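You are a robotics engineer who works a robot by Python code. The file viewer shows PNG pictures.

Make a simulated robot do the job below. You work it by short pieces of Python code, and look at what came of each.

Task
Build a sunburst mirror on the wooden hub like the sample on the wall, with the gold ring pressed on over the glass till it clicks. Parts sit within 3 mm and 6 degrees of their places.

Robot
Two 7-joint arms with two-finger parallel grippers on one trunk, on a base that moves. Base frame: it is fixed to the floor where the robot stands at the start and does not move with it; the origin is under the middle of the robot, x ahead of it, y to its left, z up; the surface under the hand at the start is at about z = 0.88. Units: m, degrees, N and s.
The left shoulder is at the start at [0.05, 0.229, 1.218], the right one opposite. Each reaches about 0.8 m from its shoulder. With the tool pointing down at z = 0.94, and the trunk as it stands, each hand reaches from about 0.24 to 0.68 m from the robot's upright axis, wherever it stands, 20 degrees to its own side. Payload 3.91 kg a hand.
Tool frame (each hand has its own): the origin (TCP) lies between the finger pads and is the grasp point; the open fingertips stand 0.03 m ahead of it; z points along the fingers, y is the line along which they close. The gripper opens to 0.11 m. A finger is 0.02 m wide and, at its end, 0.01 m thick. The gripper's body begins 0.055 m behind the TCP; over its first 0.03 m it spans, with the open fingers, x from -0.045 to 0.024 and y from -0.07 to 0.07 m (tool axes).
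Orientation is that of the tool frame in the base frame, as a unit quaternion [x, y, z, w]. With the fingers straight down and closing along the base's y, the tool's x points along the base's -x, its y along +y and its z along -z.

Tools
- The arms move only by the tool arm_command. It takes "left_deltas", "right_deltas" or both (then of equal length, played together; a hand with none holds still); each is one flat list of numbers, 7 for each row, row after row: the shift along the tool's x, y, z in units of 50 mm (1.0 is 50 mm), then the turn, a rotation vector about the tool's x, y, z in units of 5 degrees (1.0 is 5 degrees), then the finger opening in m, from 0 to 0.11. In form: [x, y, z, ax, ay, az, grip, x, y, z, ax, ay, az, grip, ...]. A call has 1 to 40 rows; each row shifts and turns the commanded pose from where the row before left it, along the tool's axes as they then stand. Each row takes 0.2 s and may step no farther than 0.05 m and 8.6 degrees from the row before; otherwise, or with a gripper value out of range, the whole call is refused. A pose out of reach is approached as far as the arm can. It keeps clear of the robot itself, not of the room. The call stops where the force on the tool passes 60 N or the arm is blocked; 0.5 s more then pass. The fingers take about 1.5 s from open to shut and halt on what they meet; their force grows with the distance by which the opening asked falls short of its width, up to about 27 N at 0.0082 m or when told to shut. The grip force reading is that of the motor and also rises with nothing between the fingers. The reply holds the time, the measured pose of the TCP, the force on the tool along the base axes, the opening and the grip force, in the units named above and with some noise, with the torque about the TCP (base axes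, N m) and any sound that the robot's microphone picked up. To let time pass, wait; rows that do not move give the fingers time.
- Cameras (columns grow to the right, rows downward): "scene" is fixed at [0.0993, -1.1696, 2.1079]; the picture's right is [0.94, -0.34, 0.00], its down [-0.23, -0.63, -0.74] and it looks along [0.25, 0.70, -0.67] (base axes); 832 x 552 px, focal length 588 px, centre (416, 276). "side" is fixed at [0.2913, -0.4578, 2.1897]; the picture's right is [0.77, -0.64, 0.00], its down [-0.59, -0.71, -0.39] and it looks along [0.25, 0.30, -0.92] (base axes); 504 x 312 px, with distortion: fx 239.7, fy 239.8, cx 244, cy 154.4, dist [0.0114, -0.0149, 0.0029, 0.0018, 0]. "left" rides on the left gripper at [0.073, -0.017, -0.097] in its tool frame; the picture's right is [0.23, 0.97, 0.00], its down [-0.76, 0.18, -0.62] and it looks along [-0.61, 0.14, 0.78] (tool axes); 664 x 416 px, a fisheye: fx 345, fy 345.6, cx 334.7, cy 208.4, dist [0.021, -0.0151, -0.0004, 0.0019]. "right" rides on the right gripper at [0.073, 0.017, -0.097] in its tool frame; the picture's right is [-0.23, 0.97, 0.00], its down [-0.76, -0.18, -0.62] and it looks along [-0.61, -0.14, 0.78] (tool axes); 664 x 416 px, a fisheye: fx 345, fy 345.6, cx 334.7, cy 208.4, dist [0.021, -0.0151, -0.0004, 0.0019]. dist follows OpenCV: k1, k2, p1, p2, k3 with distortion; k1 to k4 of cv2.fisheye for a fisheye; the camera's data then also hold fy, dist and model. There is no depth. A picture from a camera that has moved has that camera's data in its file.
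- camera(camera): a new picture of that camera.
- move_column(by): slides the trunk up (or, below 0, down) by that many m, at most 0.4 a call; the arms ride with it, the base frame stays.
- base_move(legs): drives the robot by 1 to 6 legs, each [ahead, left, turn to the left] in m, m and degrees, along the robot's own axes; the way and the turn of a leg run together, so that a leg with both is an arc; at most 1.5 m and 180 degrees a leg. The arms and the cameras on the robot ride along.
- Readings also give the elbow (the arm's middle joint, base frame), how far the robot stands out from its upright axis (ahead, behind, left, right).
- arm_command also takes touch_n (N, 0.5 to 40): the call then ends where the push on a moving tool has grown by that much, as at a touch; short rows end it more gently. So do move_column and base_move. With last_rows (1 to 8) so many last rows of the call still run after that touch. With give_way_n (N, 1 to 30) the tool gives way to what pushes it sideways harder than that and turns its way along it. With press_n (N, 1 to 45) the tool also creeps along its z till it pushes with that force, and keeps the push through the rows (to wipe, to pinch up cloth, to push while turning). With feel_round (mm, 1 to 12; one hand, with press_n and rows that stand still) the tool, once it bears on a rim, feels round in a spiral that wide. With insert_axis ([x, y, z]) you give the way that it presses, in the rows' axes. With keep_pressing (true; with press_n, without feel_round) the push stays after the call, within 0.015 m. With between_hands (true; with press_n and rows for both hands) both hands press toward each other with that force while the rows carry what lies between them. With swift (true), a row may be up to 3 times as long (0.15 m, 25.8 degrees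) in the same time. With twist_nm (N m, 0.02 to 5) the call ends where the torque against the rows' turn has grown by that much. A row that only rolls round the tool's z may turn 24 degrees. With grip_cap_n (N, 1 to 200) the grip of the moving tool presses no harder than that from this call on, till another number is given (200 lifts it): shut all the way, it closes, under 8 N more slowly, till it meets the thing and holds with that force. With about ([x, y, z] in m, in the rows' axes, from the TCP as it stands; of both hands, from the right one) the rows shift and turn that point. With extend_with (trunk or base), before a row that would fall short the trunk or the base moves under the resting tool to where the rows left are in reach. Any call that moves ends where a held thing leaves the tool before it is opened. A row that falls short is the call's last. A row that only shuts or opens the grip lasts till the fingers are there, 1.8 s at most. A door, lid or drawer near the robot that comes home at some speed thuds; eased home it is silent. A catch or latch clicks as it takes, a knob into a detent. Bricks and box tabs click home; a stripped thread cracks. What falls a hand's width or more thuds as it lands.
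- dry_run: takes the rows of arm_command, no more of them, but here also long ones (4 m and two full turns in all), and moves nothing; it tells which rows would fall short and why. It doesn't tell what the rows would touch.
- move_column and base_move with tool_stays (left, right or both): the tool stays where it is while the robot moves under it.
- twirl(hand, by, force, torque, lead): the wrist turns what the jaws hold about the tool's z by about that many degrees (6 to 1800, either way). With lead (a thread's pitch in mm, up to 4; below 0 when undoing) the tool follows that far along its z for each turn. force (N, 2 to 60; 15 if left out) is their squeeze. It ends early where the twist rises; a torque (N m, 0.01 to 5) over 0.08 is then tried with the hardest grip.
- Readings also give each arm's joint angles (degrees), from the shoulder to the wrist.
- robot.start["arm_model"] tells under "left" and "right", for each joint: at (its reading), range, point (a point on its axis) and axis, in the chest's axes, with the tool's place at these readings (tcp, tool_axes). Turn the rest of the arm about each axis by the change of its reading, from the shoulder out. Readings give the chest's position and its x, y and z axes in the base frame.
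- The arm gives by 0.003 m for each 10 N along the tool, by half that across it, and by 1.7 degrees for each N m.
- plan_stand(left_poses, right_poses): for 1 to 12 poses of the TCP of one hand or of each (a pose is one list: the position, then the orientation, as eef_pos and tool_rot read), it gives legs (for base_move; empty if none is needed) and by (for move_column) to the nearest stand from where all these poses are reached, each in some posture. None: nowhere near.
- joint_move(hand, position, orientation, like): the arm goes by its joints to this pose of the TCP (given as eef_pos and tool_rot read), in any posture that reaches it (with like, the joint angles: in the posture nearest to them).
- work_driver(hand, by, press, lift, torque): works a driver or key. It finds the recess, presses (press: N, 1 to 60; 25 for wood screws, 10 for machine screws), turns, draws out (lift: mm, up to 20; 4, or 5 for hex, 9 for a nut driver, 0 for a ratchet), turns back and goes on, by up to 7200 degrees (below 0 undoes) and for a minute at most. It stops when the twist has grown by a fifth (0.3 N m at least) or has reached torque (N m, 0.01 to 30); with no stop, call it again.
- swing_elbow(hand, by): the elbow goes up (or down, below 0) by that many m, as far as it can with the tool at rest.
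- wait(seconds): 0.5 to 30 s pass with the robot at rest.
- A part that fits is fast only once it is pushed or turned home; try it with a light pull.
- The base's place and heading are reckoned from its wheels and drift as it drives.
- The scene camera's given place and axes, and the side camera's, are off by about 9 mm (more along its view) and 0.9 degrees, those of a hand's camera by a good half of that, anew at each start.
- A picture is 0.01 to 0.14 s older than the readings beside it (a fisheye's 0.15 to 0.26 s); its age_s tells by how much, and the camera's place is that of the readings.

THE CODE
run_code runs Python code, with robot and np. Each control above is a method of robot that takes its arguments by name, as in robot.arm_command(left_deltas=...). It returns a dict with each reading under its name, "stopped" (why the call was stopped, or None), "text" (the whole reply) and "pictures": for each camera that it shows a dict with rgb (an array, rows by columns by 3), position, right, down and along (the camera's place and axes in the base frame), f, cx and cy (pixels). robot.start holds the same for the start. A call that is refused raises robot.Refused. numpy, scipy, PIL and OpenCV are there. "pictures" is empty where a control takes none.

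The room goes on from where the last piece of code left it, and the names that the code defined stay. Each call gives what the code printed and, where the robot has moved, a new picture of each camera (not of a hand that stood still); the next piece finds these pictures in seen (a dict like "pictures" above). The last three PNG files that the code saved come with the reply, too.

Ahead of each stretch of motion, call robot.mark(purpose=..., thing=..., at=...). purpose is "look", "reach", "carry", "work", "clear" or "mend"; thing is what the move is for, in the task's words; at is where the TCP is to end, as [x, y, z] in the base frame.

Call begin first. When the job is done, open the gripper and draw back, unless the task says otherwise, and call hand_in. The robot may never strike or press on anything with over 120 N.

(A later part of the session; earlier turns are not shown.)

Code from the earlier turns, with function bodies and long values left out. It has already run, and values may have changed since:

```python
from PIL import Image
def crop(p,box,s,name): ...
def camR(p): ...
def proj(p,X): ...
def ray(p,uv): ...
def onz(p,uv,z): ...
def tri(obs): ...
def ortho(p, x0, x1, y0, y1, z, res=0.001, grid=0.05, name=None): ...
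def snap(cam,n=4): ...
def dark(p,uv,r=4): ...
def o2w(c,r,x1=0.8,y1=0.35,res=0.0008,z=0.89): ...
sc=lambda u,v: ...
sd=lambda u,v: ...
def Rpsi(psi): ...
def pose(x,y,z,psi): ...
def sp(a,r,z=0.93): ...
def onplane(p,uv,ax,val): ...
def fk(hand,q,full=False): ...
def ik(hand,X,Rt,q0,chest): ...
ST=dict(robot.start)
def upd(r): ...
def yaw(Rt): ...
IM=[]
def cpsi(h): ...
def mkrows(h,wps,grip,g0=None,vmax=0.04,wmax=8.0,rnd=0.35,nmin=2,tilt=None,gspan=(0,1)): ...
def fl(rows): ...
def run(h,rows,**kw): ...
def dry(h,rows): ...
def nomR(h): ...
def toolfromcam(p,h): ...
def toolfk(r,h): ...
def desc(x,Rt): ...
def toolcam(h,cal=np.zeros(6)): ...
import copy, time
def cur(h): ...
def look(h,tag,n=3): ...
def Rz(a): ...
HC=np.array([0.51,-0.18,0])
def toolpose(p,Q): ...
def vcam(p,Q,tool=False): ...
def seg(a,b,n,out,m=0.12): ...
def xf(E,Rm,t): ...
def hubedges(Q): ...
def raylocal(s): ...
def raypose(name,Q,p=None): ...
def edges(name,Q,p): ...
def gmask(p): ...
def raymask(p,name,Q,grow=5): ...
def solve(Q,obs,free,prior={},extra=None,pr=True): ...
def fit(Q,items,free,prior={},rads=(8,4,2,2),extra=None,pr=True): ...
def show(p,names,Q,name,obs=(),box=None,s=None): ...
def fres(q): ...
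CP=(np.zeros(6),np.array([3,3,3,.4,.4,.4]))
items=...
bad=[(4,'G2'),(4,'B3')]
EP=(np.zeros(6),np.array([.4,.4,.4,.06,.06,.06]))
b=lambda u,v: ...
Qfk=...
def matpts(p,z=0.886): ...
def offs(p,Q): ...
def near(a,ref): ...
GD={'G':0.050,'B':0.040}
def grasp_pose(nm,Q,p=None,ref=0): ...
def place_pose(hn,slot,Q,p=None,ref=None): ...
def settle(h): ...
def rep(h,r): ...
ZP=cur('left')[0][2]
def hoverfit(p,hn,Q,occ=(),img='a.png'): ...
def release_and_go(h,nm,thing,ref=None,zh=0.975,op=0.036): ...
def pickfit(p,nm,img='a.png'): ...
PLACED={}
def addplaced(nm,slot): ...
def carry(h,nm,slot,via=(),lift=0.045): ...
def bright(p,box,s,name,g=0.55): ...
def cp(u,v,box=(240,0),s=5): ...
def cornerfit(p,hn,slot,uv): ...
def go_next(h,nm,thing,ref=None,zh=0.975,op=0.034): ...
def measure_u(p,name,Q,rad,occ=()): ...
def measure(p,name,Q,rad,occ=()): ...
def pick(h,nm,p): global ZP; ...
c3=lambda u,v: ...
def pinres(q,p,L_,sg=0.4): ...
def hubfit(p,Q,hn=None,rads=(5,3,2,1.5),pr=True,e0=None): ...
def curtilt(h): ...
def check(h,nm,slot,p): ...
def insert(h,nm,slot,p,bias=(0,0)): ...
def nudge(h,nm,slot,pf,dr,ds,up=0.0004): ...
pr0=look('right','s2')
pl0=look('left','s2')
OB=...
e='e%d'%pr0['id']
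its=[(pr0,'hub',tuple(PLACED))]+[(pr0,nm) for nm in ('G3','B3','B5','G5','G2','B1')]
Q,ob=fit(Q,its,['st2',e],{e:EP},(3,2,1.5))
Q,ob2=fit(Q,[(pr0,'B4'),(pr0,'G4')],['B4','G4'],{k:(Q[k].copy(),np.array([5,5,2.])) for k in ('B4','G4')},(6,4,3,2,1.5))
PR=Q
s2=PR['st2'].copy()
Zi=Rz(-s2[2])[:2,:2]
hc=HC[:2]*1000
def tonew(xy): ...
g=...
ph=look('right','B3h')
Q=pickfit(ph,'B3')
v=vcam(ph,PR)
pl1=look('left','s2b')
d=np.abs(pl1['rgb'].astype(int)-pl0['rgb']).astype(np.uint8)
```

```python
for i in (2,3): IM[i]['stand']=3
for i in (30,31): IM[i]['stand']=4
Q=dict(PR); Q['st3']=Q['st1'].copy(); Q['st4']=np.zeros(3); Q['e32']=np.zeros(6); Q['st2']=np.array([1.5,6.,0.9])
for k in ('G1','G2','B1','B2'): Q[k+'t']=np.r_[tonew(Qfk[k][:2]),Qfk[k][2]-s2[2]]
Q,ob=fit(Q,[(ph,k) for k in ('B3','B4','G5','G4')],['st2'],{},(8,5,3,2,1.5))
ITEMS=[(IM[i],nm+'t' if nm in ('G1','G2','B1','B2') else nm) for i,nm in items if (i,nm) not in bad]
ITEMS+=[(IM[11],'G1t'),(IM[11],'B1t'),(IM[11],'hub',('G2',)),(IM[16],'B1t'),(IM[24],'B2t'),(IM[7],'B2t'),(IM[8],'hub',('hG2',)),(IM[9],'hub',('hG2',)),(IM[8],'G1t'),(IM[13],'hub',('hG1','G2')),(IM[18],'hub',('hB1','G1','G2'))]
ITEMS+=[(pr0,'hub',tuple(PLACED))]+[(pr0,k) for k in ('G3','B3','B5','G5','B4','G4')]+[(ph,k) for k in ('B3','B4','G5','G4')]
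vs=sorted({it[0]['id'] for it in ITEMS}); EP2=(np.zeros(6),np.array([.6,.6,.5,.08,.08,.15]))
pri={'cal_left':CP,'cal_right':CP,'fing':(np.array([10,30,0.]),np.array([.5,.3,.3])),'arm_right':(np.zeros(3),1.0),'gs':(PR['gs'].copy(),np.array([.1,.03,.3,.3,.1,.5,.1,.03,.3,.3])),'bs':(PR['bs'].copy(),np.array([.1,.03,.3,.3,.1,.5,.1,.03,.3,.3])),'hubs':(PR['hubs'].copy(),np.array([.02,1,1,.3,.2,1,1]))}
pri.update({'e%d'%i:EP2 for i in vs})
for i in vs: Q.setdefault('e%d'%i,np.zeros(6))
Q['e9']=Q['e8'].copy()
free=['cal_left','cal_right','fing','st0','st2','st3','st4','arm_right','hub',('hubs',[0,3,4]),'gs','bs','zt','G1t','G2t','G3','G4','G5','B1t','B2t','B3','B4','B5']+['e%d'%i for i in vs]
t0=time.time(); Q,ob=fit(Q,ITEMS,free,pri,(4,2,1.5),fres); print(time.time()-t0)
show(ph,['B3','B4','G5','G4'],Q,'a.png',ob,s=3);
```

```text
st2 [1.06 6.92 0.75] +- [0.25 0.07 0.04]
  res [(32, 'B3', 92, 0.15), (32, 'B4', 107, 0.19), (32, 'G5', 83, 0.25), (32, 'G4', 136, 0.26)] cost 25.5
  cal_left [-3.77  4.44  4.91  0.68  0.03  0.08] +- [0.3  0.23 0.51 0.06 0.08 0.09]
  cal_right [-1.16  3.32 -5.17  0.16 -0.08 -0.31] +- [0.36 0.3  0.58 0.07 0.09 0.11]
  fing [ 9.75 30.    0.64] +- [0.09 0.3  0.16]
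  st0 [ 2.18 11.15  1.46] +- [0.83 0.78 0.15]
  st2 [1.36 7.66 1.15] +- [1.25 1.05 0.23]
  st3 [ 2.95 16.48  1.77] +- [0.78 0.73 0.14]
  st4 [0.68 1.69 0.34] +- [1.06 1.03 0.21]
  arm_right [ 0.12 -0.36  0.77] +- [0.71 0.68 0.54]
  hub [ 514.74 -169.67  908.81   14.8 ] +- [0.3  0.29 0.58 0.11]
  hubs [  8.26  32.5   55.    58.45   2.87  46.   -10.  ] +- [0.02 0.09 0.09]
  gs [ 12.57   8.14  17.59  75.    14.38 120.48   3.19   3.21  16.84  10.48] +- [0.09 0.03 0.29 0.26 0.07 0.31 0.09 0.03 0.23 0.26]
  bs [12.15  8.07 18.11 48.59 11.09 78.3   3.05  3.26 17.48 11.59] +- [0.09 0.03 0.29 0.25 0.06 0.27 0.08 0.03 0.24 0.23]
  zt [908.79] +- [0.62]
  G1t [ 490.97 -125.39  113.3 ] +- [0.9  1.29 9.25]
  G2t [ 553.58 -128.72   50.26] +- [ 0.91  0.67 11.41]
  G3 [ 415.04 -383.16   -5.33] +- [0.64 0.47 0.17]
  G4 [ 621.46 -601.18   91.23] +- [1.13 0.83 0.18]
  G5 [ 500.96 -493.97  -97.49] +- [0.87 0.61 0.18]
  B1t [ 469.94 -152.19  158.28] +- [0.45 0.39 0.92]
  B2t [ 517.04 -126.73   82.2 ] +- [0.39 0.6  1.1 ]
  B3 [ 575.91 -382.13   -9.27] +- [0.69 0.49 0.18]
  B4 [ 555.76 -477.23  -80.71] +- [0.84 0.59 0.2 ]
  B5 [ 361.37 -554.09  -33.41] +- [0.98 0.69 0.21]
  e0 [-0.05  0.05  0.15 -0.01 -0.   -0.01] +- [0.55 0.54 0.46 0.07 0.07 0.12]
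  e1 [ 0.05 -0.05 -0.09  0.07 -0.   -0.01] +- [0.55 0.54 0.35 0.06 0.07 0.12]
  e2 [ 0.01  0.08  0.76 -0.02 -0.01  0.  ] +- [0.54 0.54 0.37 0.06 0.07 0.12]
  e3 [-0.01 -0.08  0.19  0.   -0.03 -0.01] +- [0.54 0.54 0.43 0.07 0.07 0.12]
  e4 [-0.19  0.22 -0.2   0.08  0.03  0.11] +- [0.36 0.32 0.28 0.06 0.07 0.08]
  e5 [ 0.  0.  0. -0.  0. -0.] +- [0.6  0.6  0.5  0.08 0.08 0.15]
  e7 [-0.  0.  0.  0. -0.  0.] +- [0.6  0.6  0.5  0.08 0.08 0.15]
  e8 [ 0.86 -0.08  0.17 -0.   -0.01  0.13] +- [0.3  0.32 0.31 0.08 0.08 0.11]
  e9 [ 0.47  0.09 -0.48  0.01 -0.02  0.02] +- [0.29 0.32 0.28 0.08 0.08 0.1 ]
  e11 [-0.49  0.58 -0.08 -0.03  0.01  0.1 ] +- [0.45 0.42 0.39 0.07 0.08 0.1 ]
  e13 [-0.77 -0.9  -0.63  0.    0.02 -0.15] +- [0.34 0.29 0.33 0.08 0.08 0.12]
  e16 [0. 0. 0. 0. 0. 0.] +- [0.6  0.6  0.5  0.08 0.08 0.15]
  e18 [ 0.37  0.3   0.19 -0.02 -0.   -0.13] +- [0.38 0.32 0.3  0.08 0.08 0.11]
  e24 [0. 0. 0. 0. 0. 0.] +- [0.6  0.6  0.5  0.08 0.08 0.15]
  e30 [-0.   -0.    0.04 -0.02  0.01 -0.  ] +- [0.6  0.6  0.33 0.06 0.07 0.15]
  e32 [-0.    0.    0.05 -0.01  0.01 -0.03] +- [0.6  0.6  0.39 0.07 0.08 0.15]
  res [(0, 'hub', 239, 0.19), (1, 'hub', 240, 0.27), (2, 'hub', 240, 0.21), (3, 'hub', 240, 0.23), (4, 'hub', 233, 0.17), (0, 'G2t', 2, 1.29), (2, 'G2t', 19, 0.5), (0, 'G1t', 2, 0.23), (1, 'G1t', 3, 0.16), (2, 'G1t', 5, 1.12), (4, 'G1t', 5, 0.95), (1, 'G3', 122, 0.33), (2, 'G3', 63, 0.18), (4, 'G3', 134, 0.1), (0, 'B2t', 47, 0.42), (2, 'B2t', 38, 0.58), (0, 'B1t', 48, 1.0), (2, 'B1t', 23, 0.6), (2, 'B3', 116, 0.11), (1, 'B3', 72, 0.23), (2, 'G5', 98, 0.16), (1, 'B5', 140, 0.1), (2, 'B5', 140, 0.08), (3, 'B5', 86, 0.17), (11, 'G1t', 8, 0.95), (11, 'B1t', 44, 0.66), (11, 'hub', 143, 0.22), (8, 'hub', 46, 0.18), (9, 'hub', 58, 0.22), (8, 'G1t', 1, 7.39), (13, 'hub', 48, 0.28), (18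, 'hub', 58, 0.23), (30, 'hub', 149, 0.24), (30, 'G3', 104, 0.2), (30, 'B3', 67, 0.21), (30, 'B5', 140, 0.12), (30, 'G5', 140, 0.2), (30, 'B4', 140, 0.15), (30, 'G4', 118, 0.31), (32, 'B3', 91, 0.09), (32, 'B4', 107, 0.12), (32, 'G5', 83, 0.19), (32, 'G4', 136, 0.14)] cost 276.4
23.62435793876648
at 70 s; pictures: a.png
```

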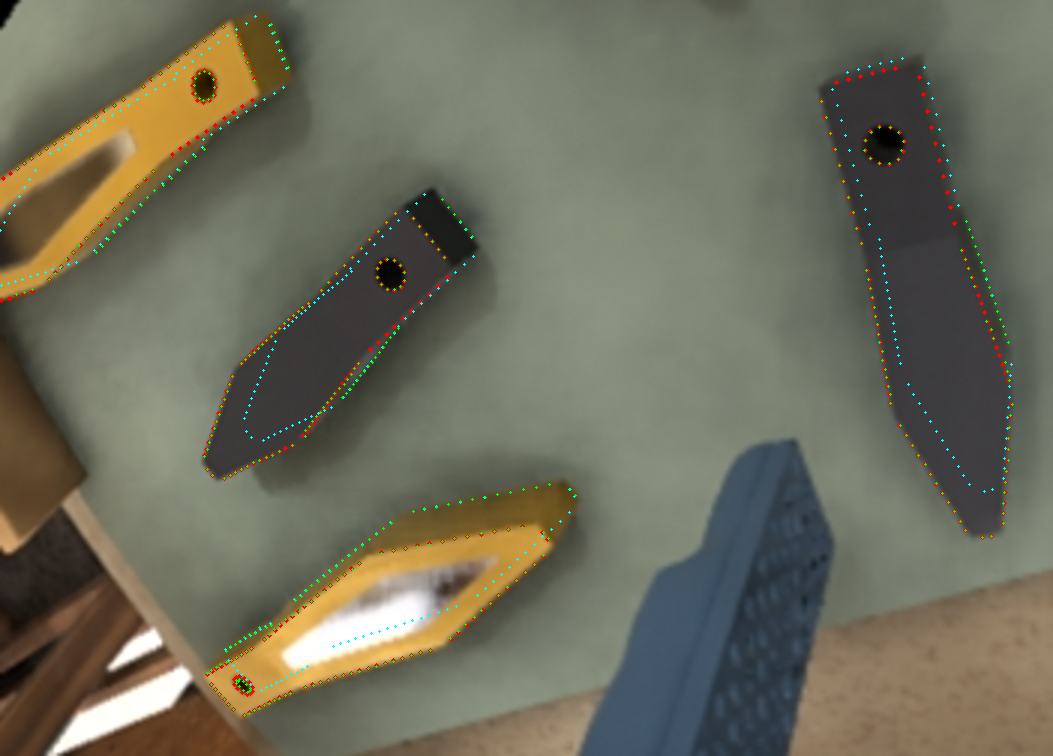

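```python
for k,v in dict(G1=[374.08,15.33,-4.74],G2=[580.68,36.56,2.33],B1=[400.9,220.5,-104.66],B2=[663.73,159.8,-139.13]).items(): Q[k+'t']=np.r_[tonew(v[:2]),v[2]-s2[2]]
Q,ob=fit(Q,ITEMS,free,pri,(6,3,2,1.5),fres)
def reframe(Q,key):
    Q=copy.deepcopy(Q); s=Q[key].copy(); Zi=Rz(-s[2])[:2,:2]; tn=lambda xy:Zi@(np.array(xy)-hc-s[:2])+hc
    for k in list(Q):
        if k[0] in 'GB': Q[k]=np.r_[tn(Q[k][:2]),Q[k][2]-s[2]]
        if k.startswith('st'): Q[k]=np.r_[Zi@(Q[k][:2]-s[:2]),Q[k][2]-s[2]]
    Q['hub']=np.r_[tn(Q['hub'][:2]),Q['hub'][2],Q['hub'][3]-s[2]]; return Q
Qn=reframe(Q,'st2'); print(Qn['hub'],Qn['B3'])
```

```text
cal_left [-3.87  4.44  4.57  0.67  0.15  0.14] +- [0.24 0.18 0.47 0.05 0.06 0.07]
  cal_right [-1.26  3.21 -5.44  0.11  0.   -0.31] +- [0.34 0.28 0.56 0.06 0.08 0.11]
  fing [ 9.77 30.01  0.7 ] +- [0.09 0.3  0.14]
  st0 [ 2.97 10.61  1.28] +- [0.73 0.65 0.12]
  st2 [1.32 7.57 0.96] +- [1.22 1.   0.21]
  st3 [ 3.63 16.12  1.62] +- [0.72 0.67 0.12]
  st4 [1.37 1.28 0.16] +- [1.02 0.98 0.19]
  arm_right [-0.03 -0.24  0.67] +- [0.68 0.64 0.51]
  hub [ 514.56 -169.94  909.24   14.64] +- [0.28 0.24 0.5  0.08]
  hubs [  8.26  32.5   55.    58.35   2.86  46.   -10.  ] +- [0.02 0.08 0.09]
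  gs [ 12.55   8.14  17.57  74.65  14.28 120.03   3.13   3.19  17.02  10.49] +- [0.09 0.02 0.28 0.23 0.05 0.2  0.07 0.03 0.18 0.25]
  bs [12.11  8.06 18.06 48.53 11.07 78.06  3.02  3.25 17.48 11.61] +- [0.08 0.02 0.27 0.2  0.05 0.17 0.06 0.03 0.21 0.23]
  zt [909.12] +- [0.49]
  G1t [373.04  26.3   -3.41] +- [0.28 0.29 0.09]
  G2t [578.29  52.28   3.57] +- [0.29 0.25 0.12]
  G3 [ 414.46 -382.89   -5.44] +- [0.54 0.42 0.13]
  G4 [ 619.49 -600.62   91.01] +- [0.82 0.71 0.15]
  G5 [ 499.68 -493.65  -97.68] +- [0.65 0.56 0.15]
  B1t [ 394.    231.49 -103.49] +- [0.37 0.37 0.13]
  B2t [ 657.81  177.37 -137.95] +- [0.35 0.33 0.13]
  B3 [ 574.85 -382.2    -9.44] +- [0.55 0.43 0.15]
  B4 [ 554.43 -477.04  -80.89] +- [0.64 0.53 0.17]
  B5 [ 360.22 -553.4   -33.53] +- [0.74 0.61 0.18]
  e0 [ 0.    0.03  0.25  0.   -0.01  0.01] +- [0.54 0.53 0.33 0.06 0.07 0.11]
  e1 [-0.   -0.03  0.    0.07 -0.   -0.01] +- [0.54 0.53 0.31 0.06 0.07 0.11]
  e2 [ 0.01  0.05  0.79 -0.01  0.    0.03] +- [0.54 0.54 0.26 0.05 0.06 0.11]
  e3 [-0.01 -0.05  0.09 -0.   -0.02 -0.02] +- [0.54 0.54 0.42 0.07 0.07 0.11]
  e4 [ 0.09 -0.07 -0.22  0.08 -0.    0.01] +- [0.32 0.26 0.2  0.05 0.07 0.07]
  e5 [ 0.36 -0.08  0.03 -0.03 -0.02 -0.  ] +- [0.32 0.29 0.29 0.07 0.08 0.09]
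  e7 [ 0.06  0.23 -0.15 -0.    0.01  0.02] +- [0.36 0.36 0.32 0.07 0.08 0.11]
  e8 [ 0.81 -0.29 -0.08 -0.05 -0.02  0.1 ] +- [0.26 0.27 0.25 0.07 0.07 0.09]
  e9 [ 0.45 -0.22 -0.57  0.01 -0.02 -0.03] +- [0.26 0.26 0.26 0.08 0.08 0.1 ]
  e11 [-0.51  0.51  0.65  0.04 -0.01  0.13] +- [0.27 0.27 0.21 0.05 0.07 0.06]
  e13 [-0.87 -0.95 -0.6   0.    0.02 -0.16] +- [0.31 0.27 0.33 0.08 0.08 0.12]
  e16 [-0.3   0.14 -0.15  0.    0.01  0.08] +- [0.36 0.41 0.39 0.08 0.08 0.12]
  e18 [ 0.14  0.21  0.1  -0.02  0.   -0.18] +- [0.36 0.29 0.29 0.08 0.08 0.11]
  e24 [ 0.08  0.82 -0.15  0.02 -0.    0.01] +- [0.36 0.36 0.37 0.08 0.08 0.12]
  e30 [ 0.   -0.    0.06  0.    0.01 -0.  ] +- [0.6  0.6  0.33 0.06 0.07 0.15]
  e32 [ 0.   -0.    0.01 -0.01  0.01 -0.03] +- [0.6  0.6  0.37 0.07 0.08 0.15]
  res [(0, 'hub', 239, 0.2), (1, 'hub', 240, 0.27), (2, 'hub', 240, 0.21), (3, 'hub', 240, 0.25), (4, 'hub', 233, 0.18), (0, 'G2t', 76, 0.12), (2, 'G2t', 112, 0.21), (5, 'G2t', 71, 0.11), (0, 'G1t', 48, 0.07), (1, 'G1t', 128, 0.11), (2, 'G1t', 134, 0.13), (4, 'G1t', 69, 0.13), (1, 'G3', 122, 0.36), (2, 'G3', 63, 0.18), (4, 'G3', 134, 0.08), (0, 'B2t', 116, 0.17), (5, 'B2t', 76, 0.12), (2, 'B2t', 84, 0.13), (0, 'B1t', 73, 0.13), (2, 'B1t', 76, 0.08), (2, 'B3', 116, 0.1), (1, 'B3', 72, 0.23), (2, 'G5', 98, 0.2), (1, 'B5', 140, 0.1), (2, 'B5', 140, 0.07), (3, 'B5', 86, 0.15), (11, 'G1t', 64, 0.14), (11, 'B1t', 119, 0.1), (11, 'hub', 143, 0.19), (16, 'B1t', 63, 0.16), (24, 'B2t', 71, 0.2), (7, 'B2t', 133, 0.19), (8, 'hub', 46, 0.16), (9, 'hub', 58, 0.23), (8, 'G1t', 90, 0.15), (13, 'hub', 47, 0.32), (18, 'hub', 57, 0.24), (30, 'hub', 149, 0.26), (30, 'G3', 104, 0.2), (30, 'B3', 67, 0.21), (30, 'B5', 140, 0.12), (30, 'G5', 140, 0.23), (30, 'B4', 140, 0.16), (30, 'G4', 118, 0.34), (32, 'B3', 92, 0.1), (32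, 'B4', 107, 0.11), (32, 'G5', 83, 0.16), (32, 'G4', 136, 0.12)] cost 312.0
[ 513.2784 -177.5616  909.2406   13.6799] [ 569.9987 -390.8075  -10.3981]
at 70 s; pictures: none, as the robot has not moved
```

```python
PR=Qn
for k,s_ in list(PLACED.items()): addplaced(k,s_)
def hoverfit(p,hn,Q,occ=(),img='a.png'):
    Q=dict(Q); e='e%d'%p['id']; Q[e]=np.zeros(6)
    Q,o1=fit(Q,[(p,hn)],[hn],{hn:(Q[hn].copy(),np.array([1,1,.3,1,.3,.3]))},rads=(3,2,1.5))
    Q,o2=hubfit(p,Q,hn)
    show(p,[hn,'hub'],Q,img,o1+o2,box=BOX[p['hand']],s=3); return Q
BOX={'left':(180,0,560,200),'right':(100,0,480,200)}
def pick(h,nm,p):
    global ZP
    g=grasp_pose(nm,PR,p,cpsi(h)); g[2]=0.9242-offs(p,PR)[0][2]; op=0.042 if nm[0]=='G' else 0.038
    rows=mkrows(h,[(g[0],g[1],0.948,g[3]),g],op,g0=0.05,vmax=0.02)
    rows=np.vstack([rows,[0,0,0,0,0,0,op],[0,0,0,0,0,0,0.0]])
    r=run(h,rows); assert not r['stopped']
    pc=look(h,nm+'closed'); hn='h'+nm; ZP=cur(h)[0][2]
    Q=dict(PR); Q[hn]=np.array([-GD[nm[0]]*1000,0,PR['zt'][0]-(ZP+offs(p,PR)[0][2])*1000,0,0,0])
    Q,ob=fit(Q,[(pc,hn)],[hn],{hn:(Q[hn].copy(),np.array([3,2,1,2,.4,.4]))},rads=(8,5,3,2,1.5)); show(pc,[hn],Q,'b.png',ob,s=3)
    PR[hn]=Q[hn]; assert 0.015<ST[h+'_gripper_width']<0.03
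    return pc
def carry(h,nm,slot,via=(),lift=0.045):
    hn='h'+nm; p0=cur(h)[0]; ps=cpsi(h); x,y,psi=place_pose(hn,slot,PR); psi=near(psi,slot); x+=HOFF[0]; y+=HOFF[1]
    robot.mark(purpose='carry',thing=('gold' if nm[0]=='G' else 'black')+' ray',at=[float(x),float(y),float(ZP)])
    rows=mkrows(h,[(p0[0],p0[1],ZP+lift,ps),*via,(x,y,ZP+0.042,psi),(x,y,ZP+0.034,psi)],0.0,vmax=0.035,wmax=8.3)
    rows=np.vstack([rows]+[[0,0,s/0.05,0,0,0,0] for s in (0.006,0.005,0.0035)])
    d=dry(h,rows); assert 'every row is in reach' in d['text']
    r=run(h,rows); assert not r['stopped']; rep(h,settle(h))
    p=look(h,nm+'hover'); Q=hoverfit(p,hn,PR,tuple(PLACED)); PR[hn]=Q[hn]; PR['e%d'%p['id']]=Q['e%d'%p['id']]
    t=np.array(place_pose(hn,slot,PR,p)); print('aimed',x,y,'target',t,'corr mm',(t[:2]-cur(h)[0][:2])*1000,near(t[2],slot)-cpsi(h))
    return p
HOFF=np.zeros(2)
def accept(Q,nm,p): PR[nm]=Q[nm]; PR['e%d'%p['id']]=Q['e%d'%p['id']]
Q=pickfit(ph,'B3','c.png'); accept(Q,'B3',ph)
pick('right','B3',ph); pe=carry('right','B3',13)
```

```text
B3 [ 570.02 -390.84  -10.35] +- [0.17 0.14 0.12]
  e32 [0.   0.   0.07 0.   0.   0.  ] +- [0.43]
  res [(32, 'B3', 91, 0.1)] cost 2.2
right t 72.0 pos [ 0.6059 -0.398   0.9221] psi -10.37 tilt [-0.4   0.21] F [-0.21, 0.09, 0.18] T [0.0, 0.0, 0.04] w 0.0202 ff 27.3 q [70.6, 57.6, -78.9, 72.3, -97.8, 82.0, -138.9] chz 1.215  
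  hB3 [-36.88   0.6  -14.09  -0.84  -0.1    0.04] +- [0.15 0.13 0.57 0.21 0.36 0.37]
  res [(34, 'hB3', 54, 0.13)] cost 1.8
dry 13 every row is in reach
right t 75.0 pos [ 0.5928 -0.1575  0.9422] psi 14.28 tilt [ 0.07 -0.01] F [0.5, 0.6, -0.4] T [0.0, -0.04, -0.04] w 0.0202 ff 27.3 q [76.7, 28.9, -82.5, 67.8, -101.2, 86.5, -139.3] chz 1.2163  
right t 75.5 pos [ 0.5928 -0.1575  0.9422] psi 14.18 tilt [ 0.07 -0.01] F [-0.23, 0.18, -0.23] T [-0.02, -0.01, -0.02] w 0.0202 ff 26.7 q [76.7, 28.9, -82.5, 67.8, -101.2, 86.5, -139.2] chz 1.2163  
  hB3 [-36.88   0.51 -14.12  -0.73  -0.16   0.09] +- [0.1  0.08 0.27 0.16 0.25 0.29]
  res [(35, 'hB3', 56, 0.19)] cost 2.4
  e35 [ 1.46  0.37  0.54  0.02 -0.01 -0.03] +- [0.15 0.18 0.19 0.05 0.05 0.14]
  G2 [ 542.18 -143.61   49.71] +- [0.17 0.15 0.16]
  res [(35, 'hub', 60, 0.12), (35, 'G2', 73, 0.22)] cost 11.4
aimed 0.5930500489760315 -0.15820013897134047 target [ 0.5916 -0.1583 14.4338] corr mm [-1.1474 -0.845 ] 0.25874333276260586
at 76 s; pictures: scene, right, side, c.png, b.png, a.png
```

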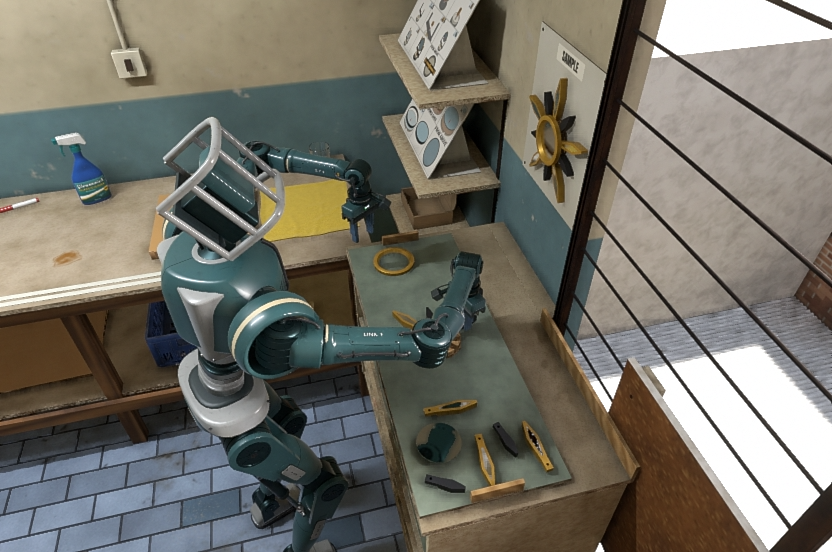

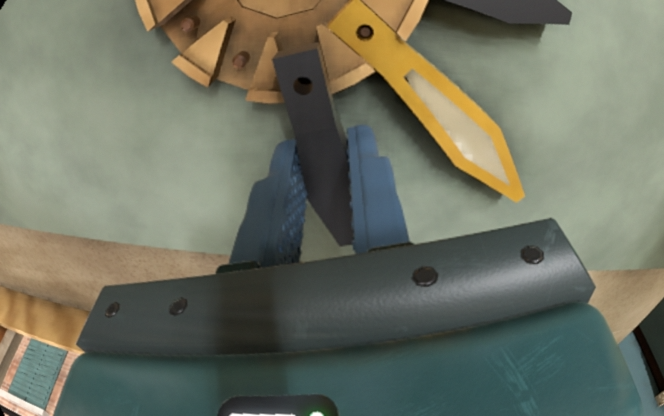

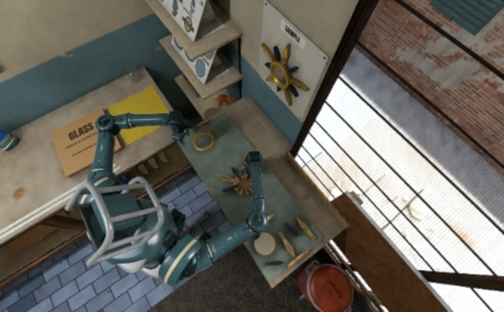

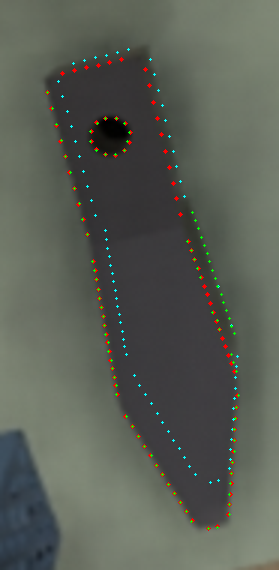

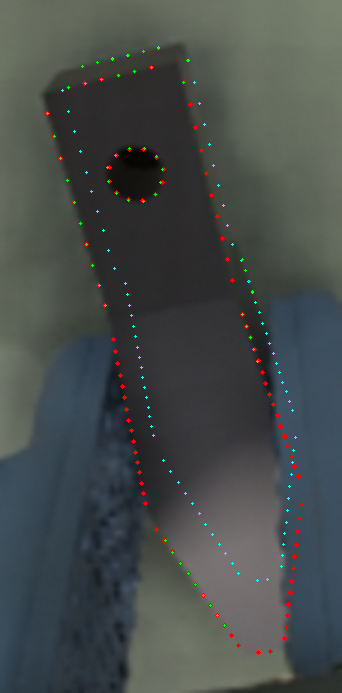

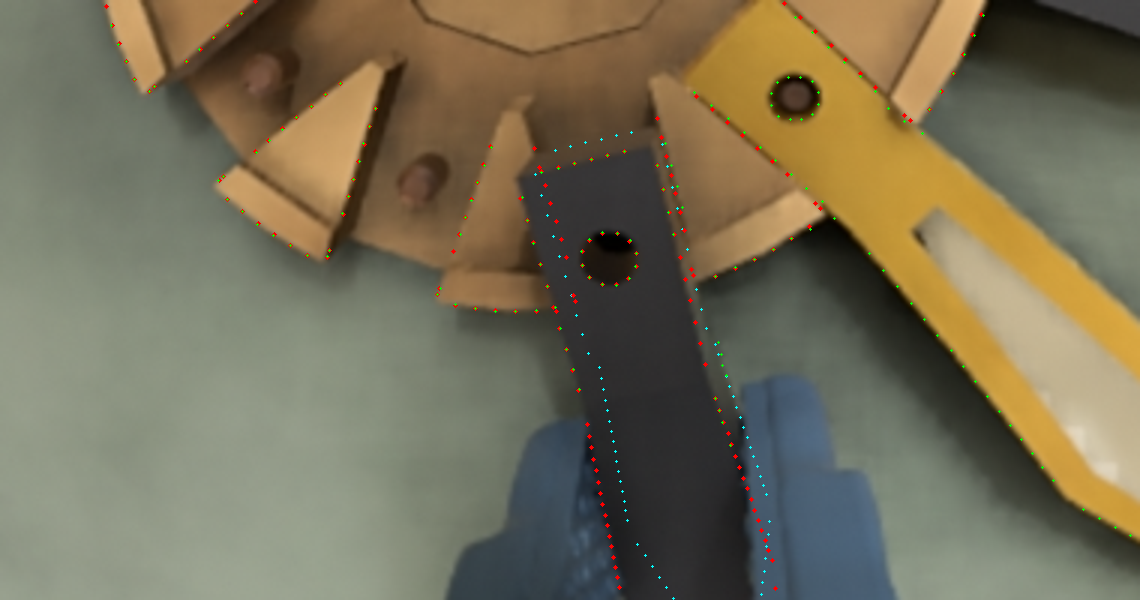

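```python
_bright=bright
def bright(p,box,s,name,g=0.55):
    if p.get('hand')=='right' and box==(240,0,460,160): box=(190,0,410,160)
    _bright(p,box,s,name,g)
pf,d,ok=insert('right','B3',13,pe); print(ok)
```

```text
right t 78.5 pos [ 0.5919 -0.1585  0.9215] psi 14.72 tilt [ 0.13 -0.03] F [-0.3, 0.0, 0.8] T [0.01, 0.0, 0.0] w 0.0202 ff 27.6 q [74.9, 28.6, -83.2, 66.9, -102.1, 84.3, -140.1] chz 1.2162 STOP stopped in row 11 (right hand): the force on the tool changed by as much as was asked; the commanded pose now lies on the row's line, as far along as the tool got
   extra {'stopped in row 11 (right hand)': "the force on the tool changed by as much as was asked; the commanded pose now lies on the row's line, as far along as the tool got"}
hole vs pin (radial, side, up) mm [ 0.36 -0.45 -0.16] side at lip -0.4 dz -0.63 in hand [-36.69   0.62 -13.72  -0.86   0.36   0.13]
True
at 78 s; pictures: scene, right, side, c.png
```

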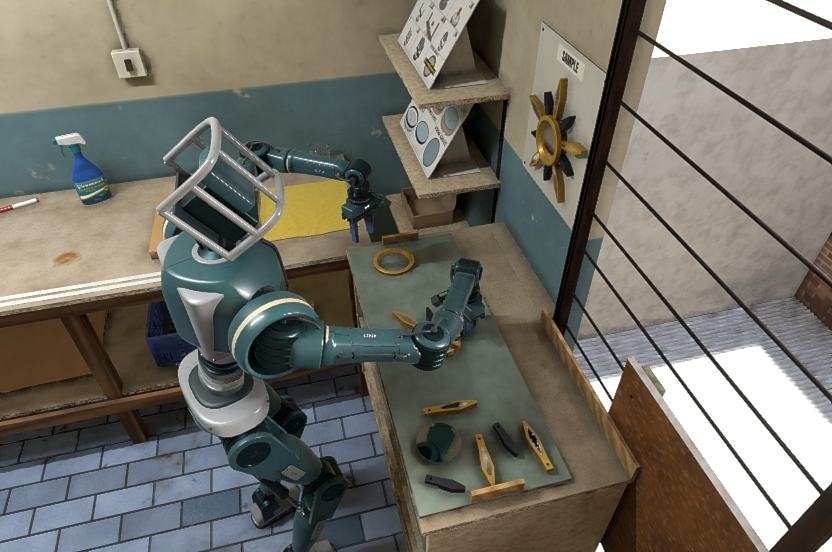

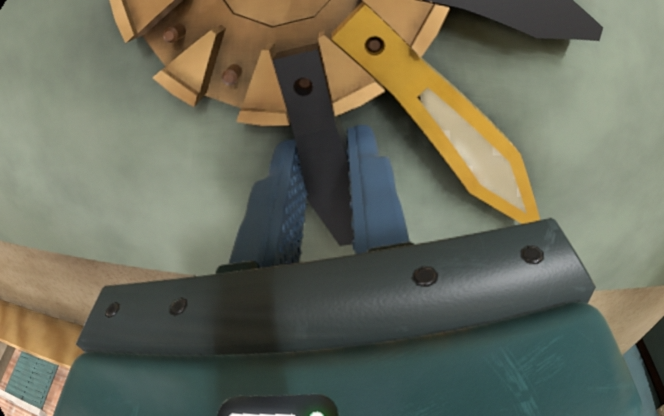

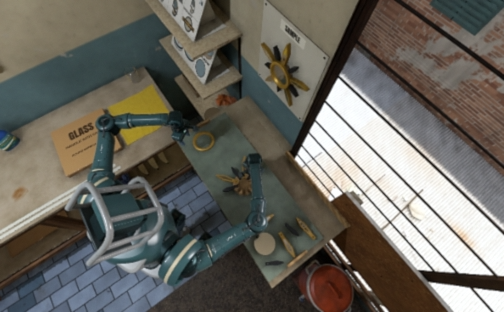

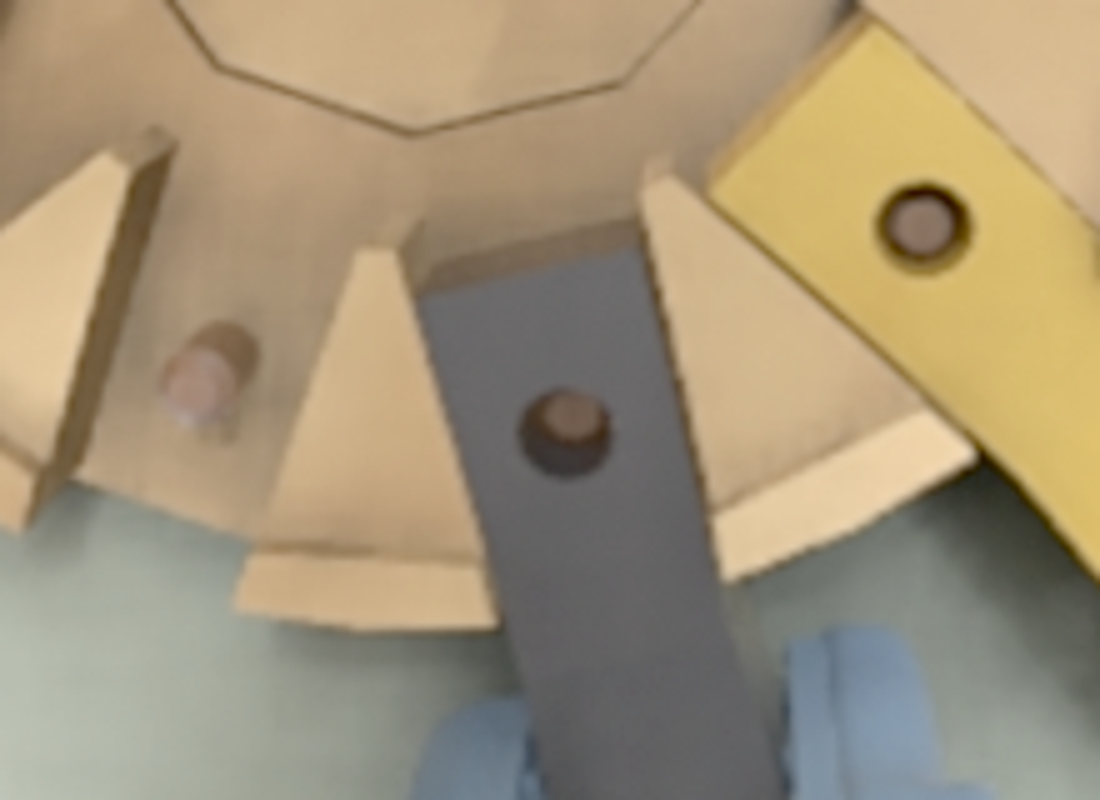

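```python
def release(h,nm,slot):
    addplaced(nm,slot); p0=cur(h)[0]; op=0.036 if nm[0]=='G' else 0.032
    robot.mark(purpose='clear',thing=('gold' if nm[0]=='G' else 'black')+' ray in the hub',at=[float(p0[0]),float(p0[1]),0.97])
    run(h,[[0,0,0,0,0,0,op]]); return op
def fetch(h,nm,thing,ref,op,slot,via=()):
    global ph,pe,Q
    ph=go_next(h,nm,thing,ref,op=op); Q=pickfit(ph,nm,'c.png'); print('was',PR[nm])
    assert np.abs(Q[nm]-PR[nm])[:2].max()<3.5 and abs(Q[nm][2]-PR[nm][2])<1.2
    accept(Q,nm,ph); pick(h,nm,ph); pe=carry(h,nm,slot,via)
HOFF=np.array([-0.001,-0.0002])
op=release('right','B3',13); fetch('right','G3','gold ray beside the glass',0,op,-23)
```

```text
right t 79.0 pos [ 0.5918 -0.1586  0.9214] psi 14.71 tilt [ 0.13 -0.03] F [0.45, 0.1, 0.19] T [0.01, 0.03, -0.04] w 0.0325 ff 0.0 q [74.9, 28.6, -83.2, 66.9, -102.1, 84.3, -140.1] chz 1.2162  
dry 10 every row is in reach
right t 81.4 pos [ 0.4588 -0.3946  0.9752] psi -6.38 tilt [0.48 0.24] F [-0.1, -0.2, 0.5] T [-0.03, 0.04, -0.03] w 0.0498 ff 0.0 q [70.4, 80.9, -78.4, 115.2, -96.3, 83.8, -122.8] chz 1.2163  
  G3 [ 408.63 -389.06   -6.21] +- [0.17 0.12 0.1 ]
  e37 [ 0.    0.   -0.31  0.    0.    0.  ] +- [0.48]
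  res [(37, 'G3', 95, 0.19)] cost 5.8
was [ 409.6118 -388.8037   -6.4002]
right t 84.0 pos [ 0.4587 -0.3945  0.9229] psi -6.34 tilt [-0.23 -0.16] F [0.01, 0.09, 0.22] T [-0.03, 0.0, -0.02] w 0.0236 ff 27.0 q [64.8, 78.5, -81.5, 112.2, -100.8, 77.2, -122.6] chz 1.2163  
  hG3 [-50.13  -0.2  -15.33   0.03   0.01   0.07] +- [0.16 0.12 0.62 0.2  0.4  0.39]
  res [(38, 'hG3', 58, 0.24)] cost 3.5
dry 13 every row is in reach
right t 87.0 pos [ 0.5997 -0.2127  0.9434] psi -22.10 tilt [ 0.15 -0.02] F [0.4, 0.8, -0.9] T [0.0, 0.02, 0.0] w 0.0236 ff 27.1 q [75.2, 36.6, -80.3, 71.6, -101.6, 86.9, -107.1] chz 1.2165  
right t 87.5 pos [ 0.5997 -0.2127  0.9434] psi -22.20 tilt [ 0.16 -0.02] F [0.05, 0.14, 0.17] T [0.01, 0.0, -0.02] w 0.0236 ff 26.8 q [75.2, 36.6, -80.3, 71.6, -101.6, 86.9, -107.0] chz 1.2165  
  hG3 [-50.11  -0.16 -15.36   0.01   0.03   0.11] +- [0.13 0.07 0.27 0.16 0.27 0.3 ]
  res [(39, 'hG3', 64, 0.27)] cost 4.0
  e39 [ 0.87  0.11 -0.19 -0.   -0.    0.2 ] +- [0.07 0.26 0.24 0.05 0.05 0.15]
  B3 [ 557.43 -166.99   14.09] +- [0.16 0.18 0.2 ]
  res [(39, 'hub', 48, 0.15), (39, 'B3', 77, 0.08)] cost 5.7
aimed 0.6005319115335285 -0.21380328187851597 target [  0.6007  -0.2135 -22.5327] corr mm [ 0.9735 -0.7421] -0.3317306993226623
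at 88 s; pictures: scene, right, side, c.png, b.png, a.png
```

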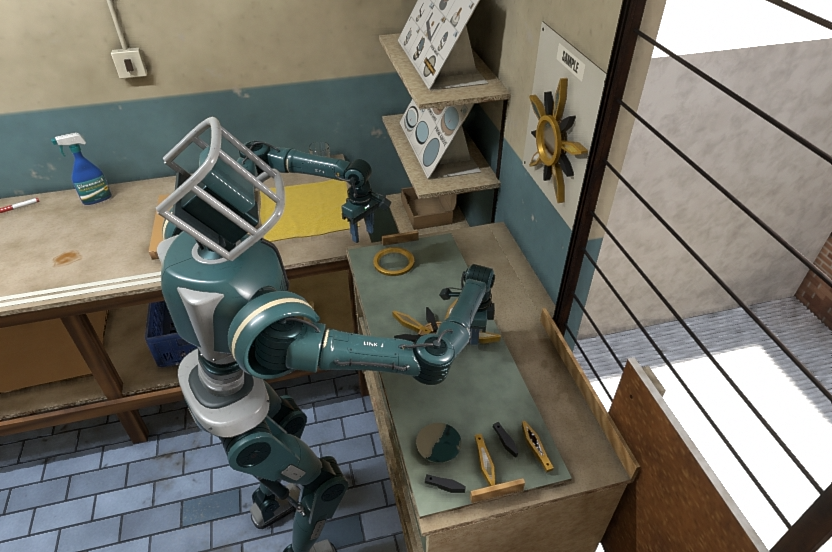

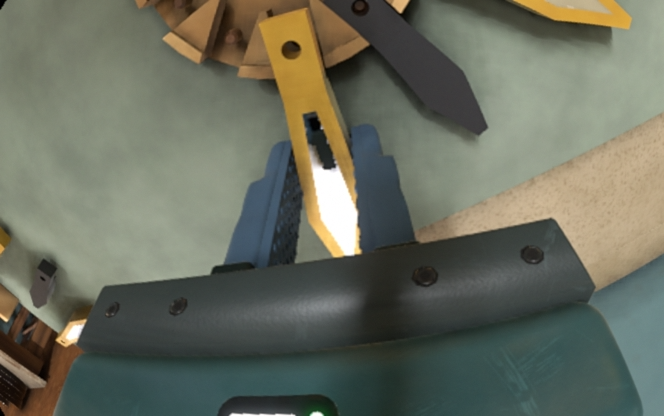

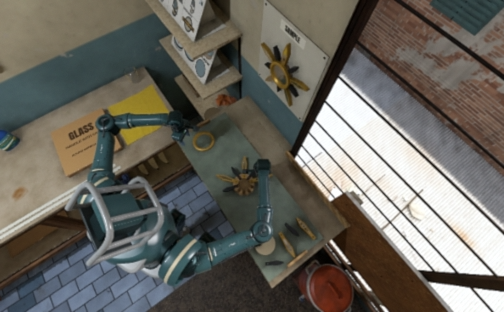

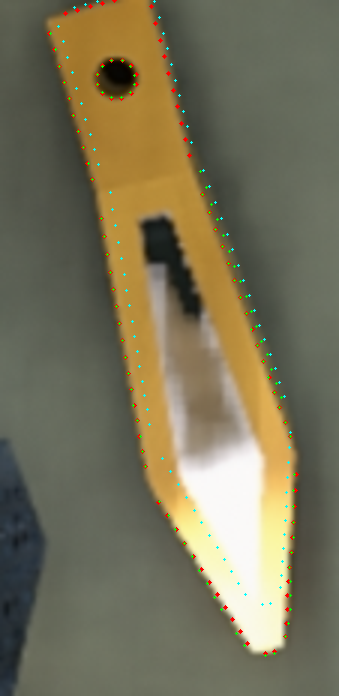

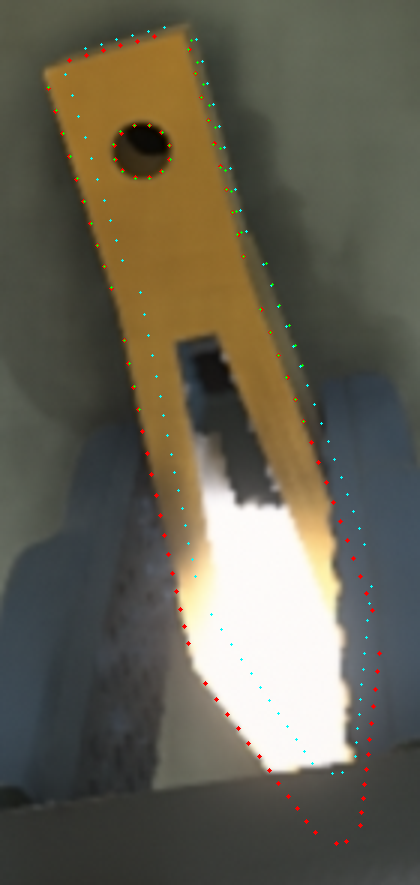

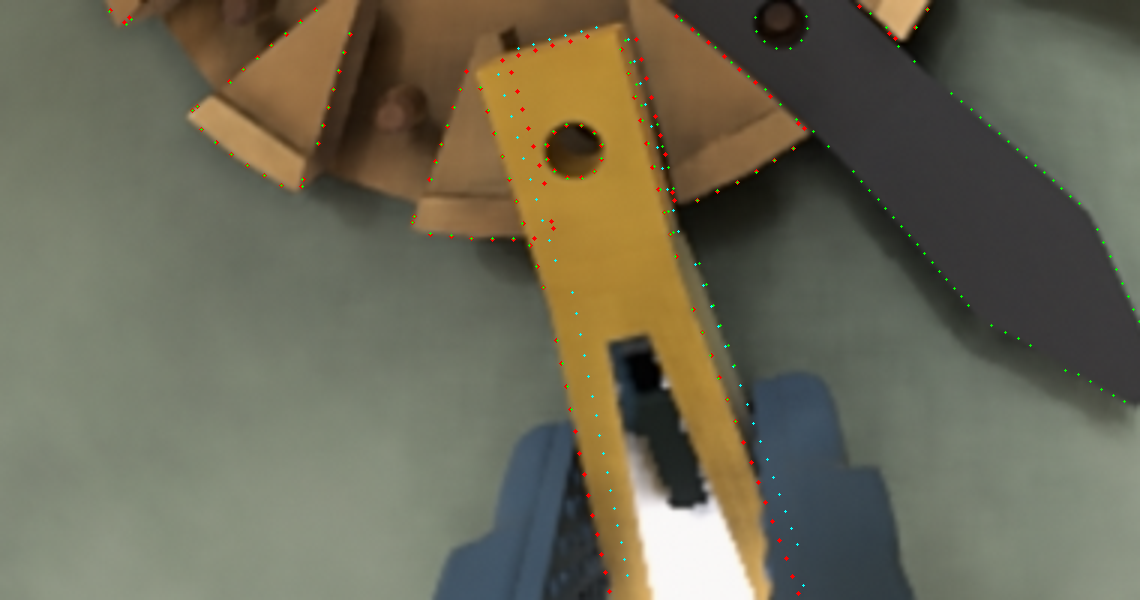

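```python
pf,d,ok=insert('right','G3',-23,pe); print(ok)
_bright(IM[37],(0,0,250,160),4,'a.png',0.7); _bright(IM[38],(0,0,250,160),4,'b.png',0.7)
```

```text
right t 90.5 pos [ 0.6008 -0.2138  0.9234] psi -22.69 tilt [ 0.17 -0.03] F [-1.1, 0.7, 0.5] T [-0.03, 0.03, 0.0] w 0.0236 ff 27.0 q [73.5, 36.0, -80.9, 70.0, -102.4, 84.7, -107.3] chz 1.2164 STOP stopped in row 11 (right hand): the force on the tool changed by as much as was asked; the commanded pose now lies on the row's line, as far along as the tool got
   extra {'stopped in row 11 (right hand)': "the force on the tool changed by as much as was asked; the commanded pose now lies on the row's line, as far along as the tool got"}
hole vs pin (radial, side, up) mm [ 0.18 -0.02 -1.47] side at lip 0.08 dz 0.58 in hand [-49.93  -0.41 -16.36   0.26  -0.83   0.35]
True
at 90 s; pictures: scene, right, side, c.png, a.png, b.png
```

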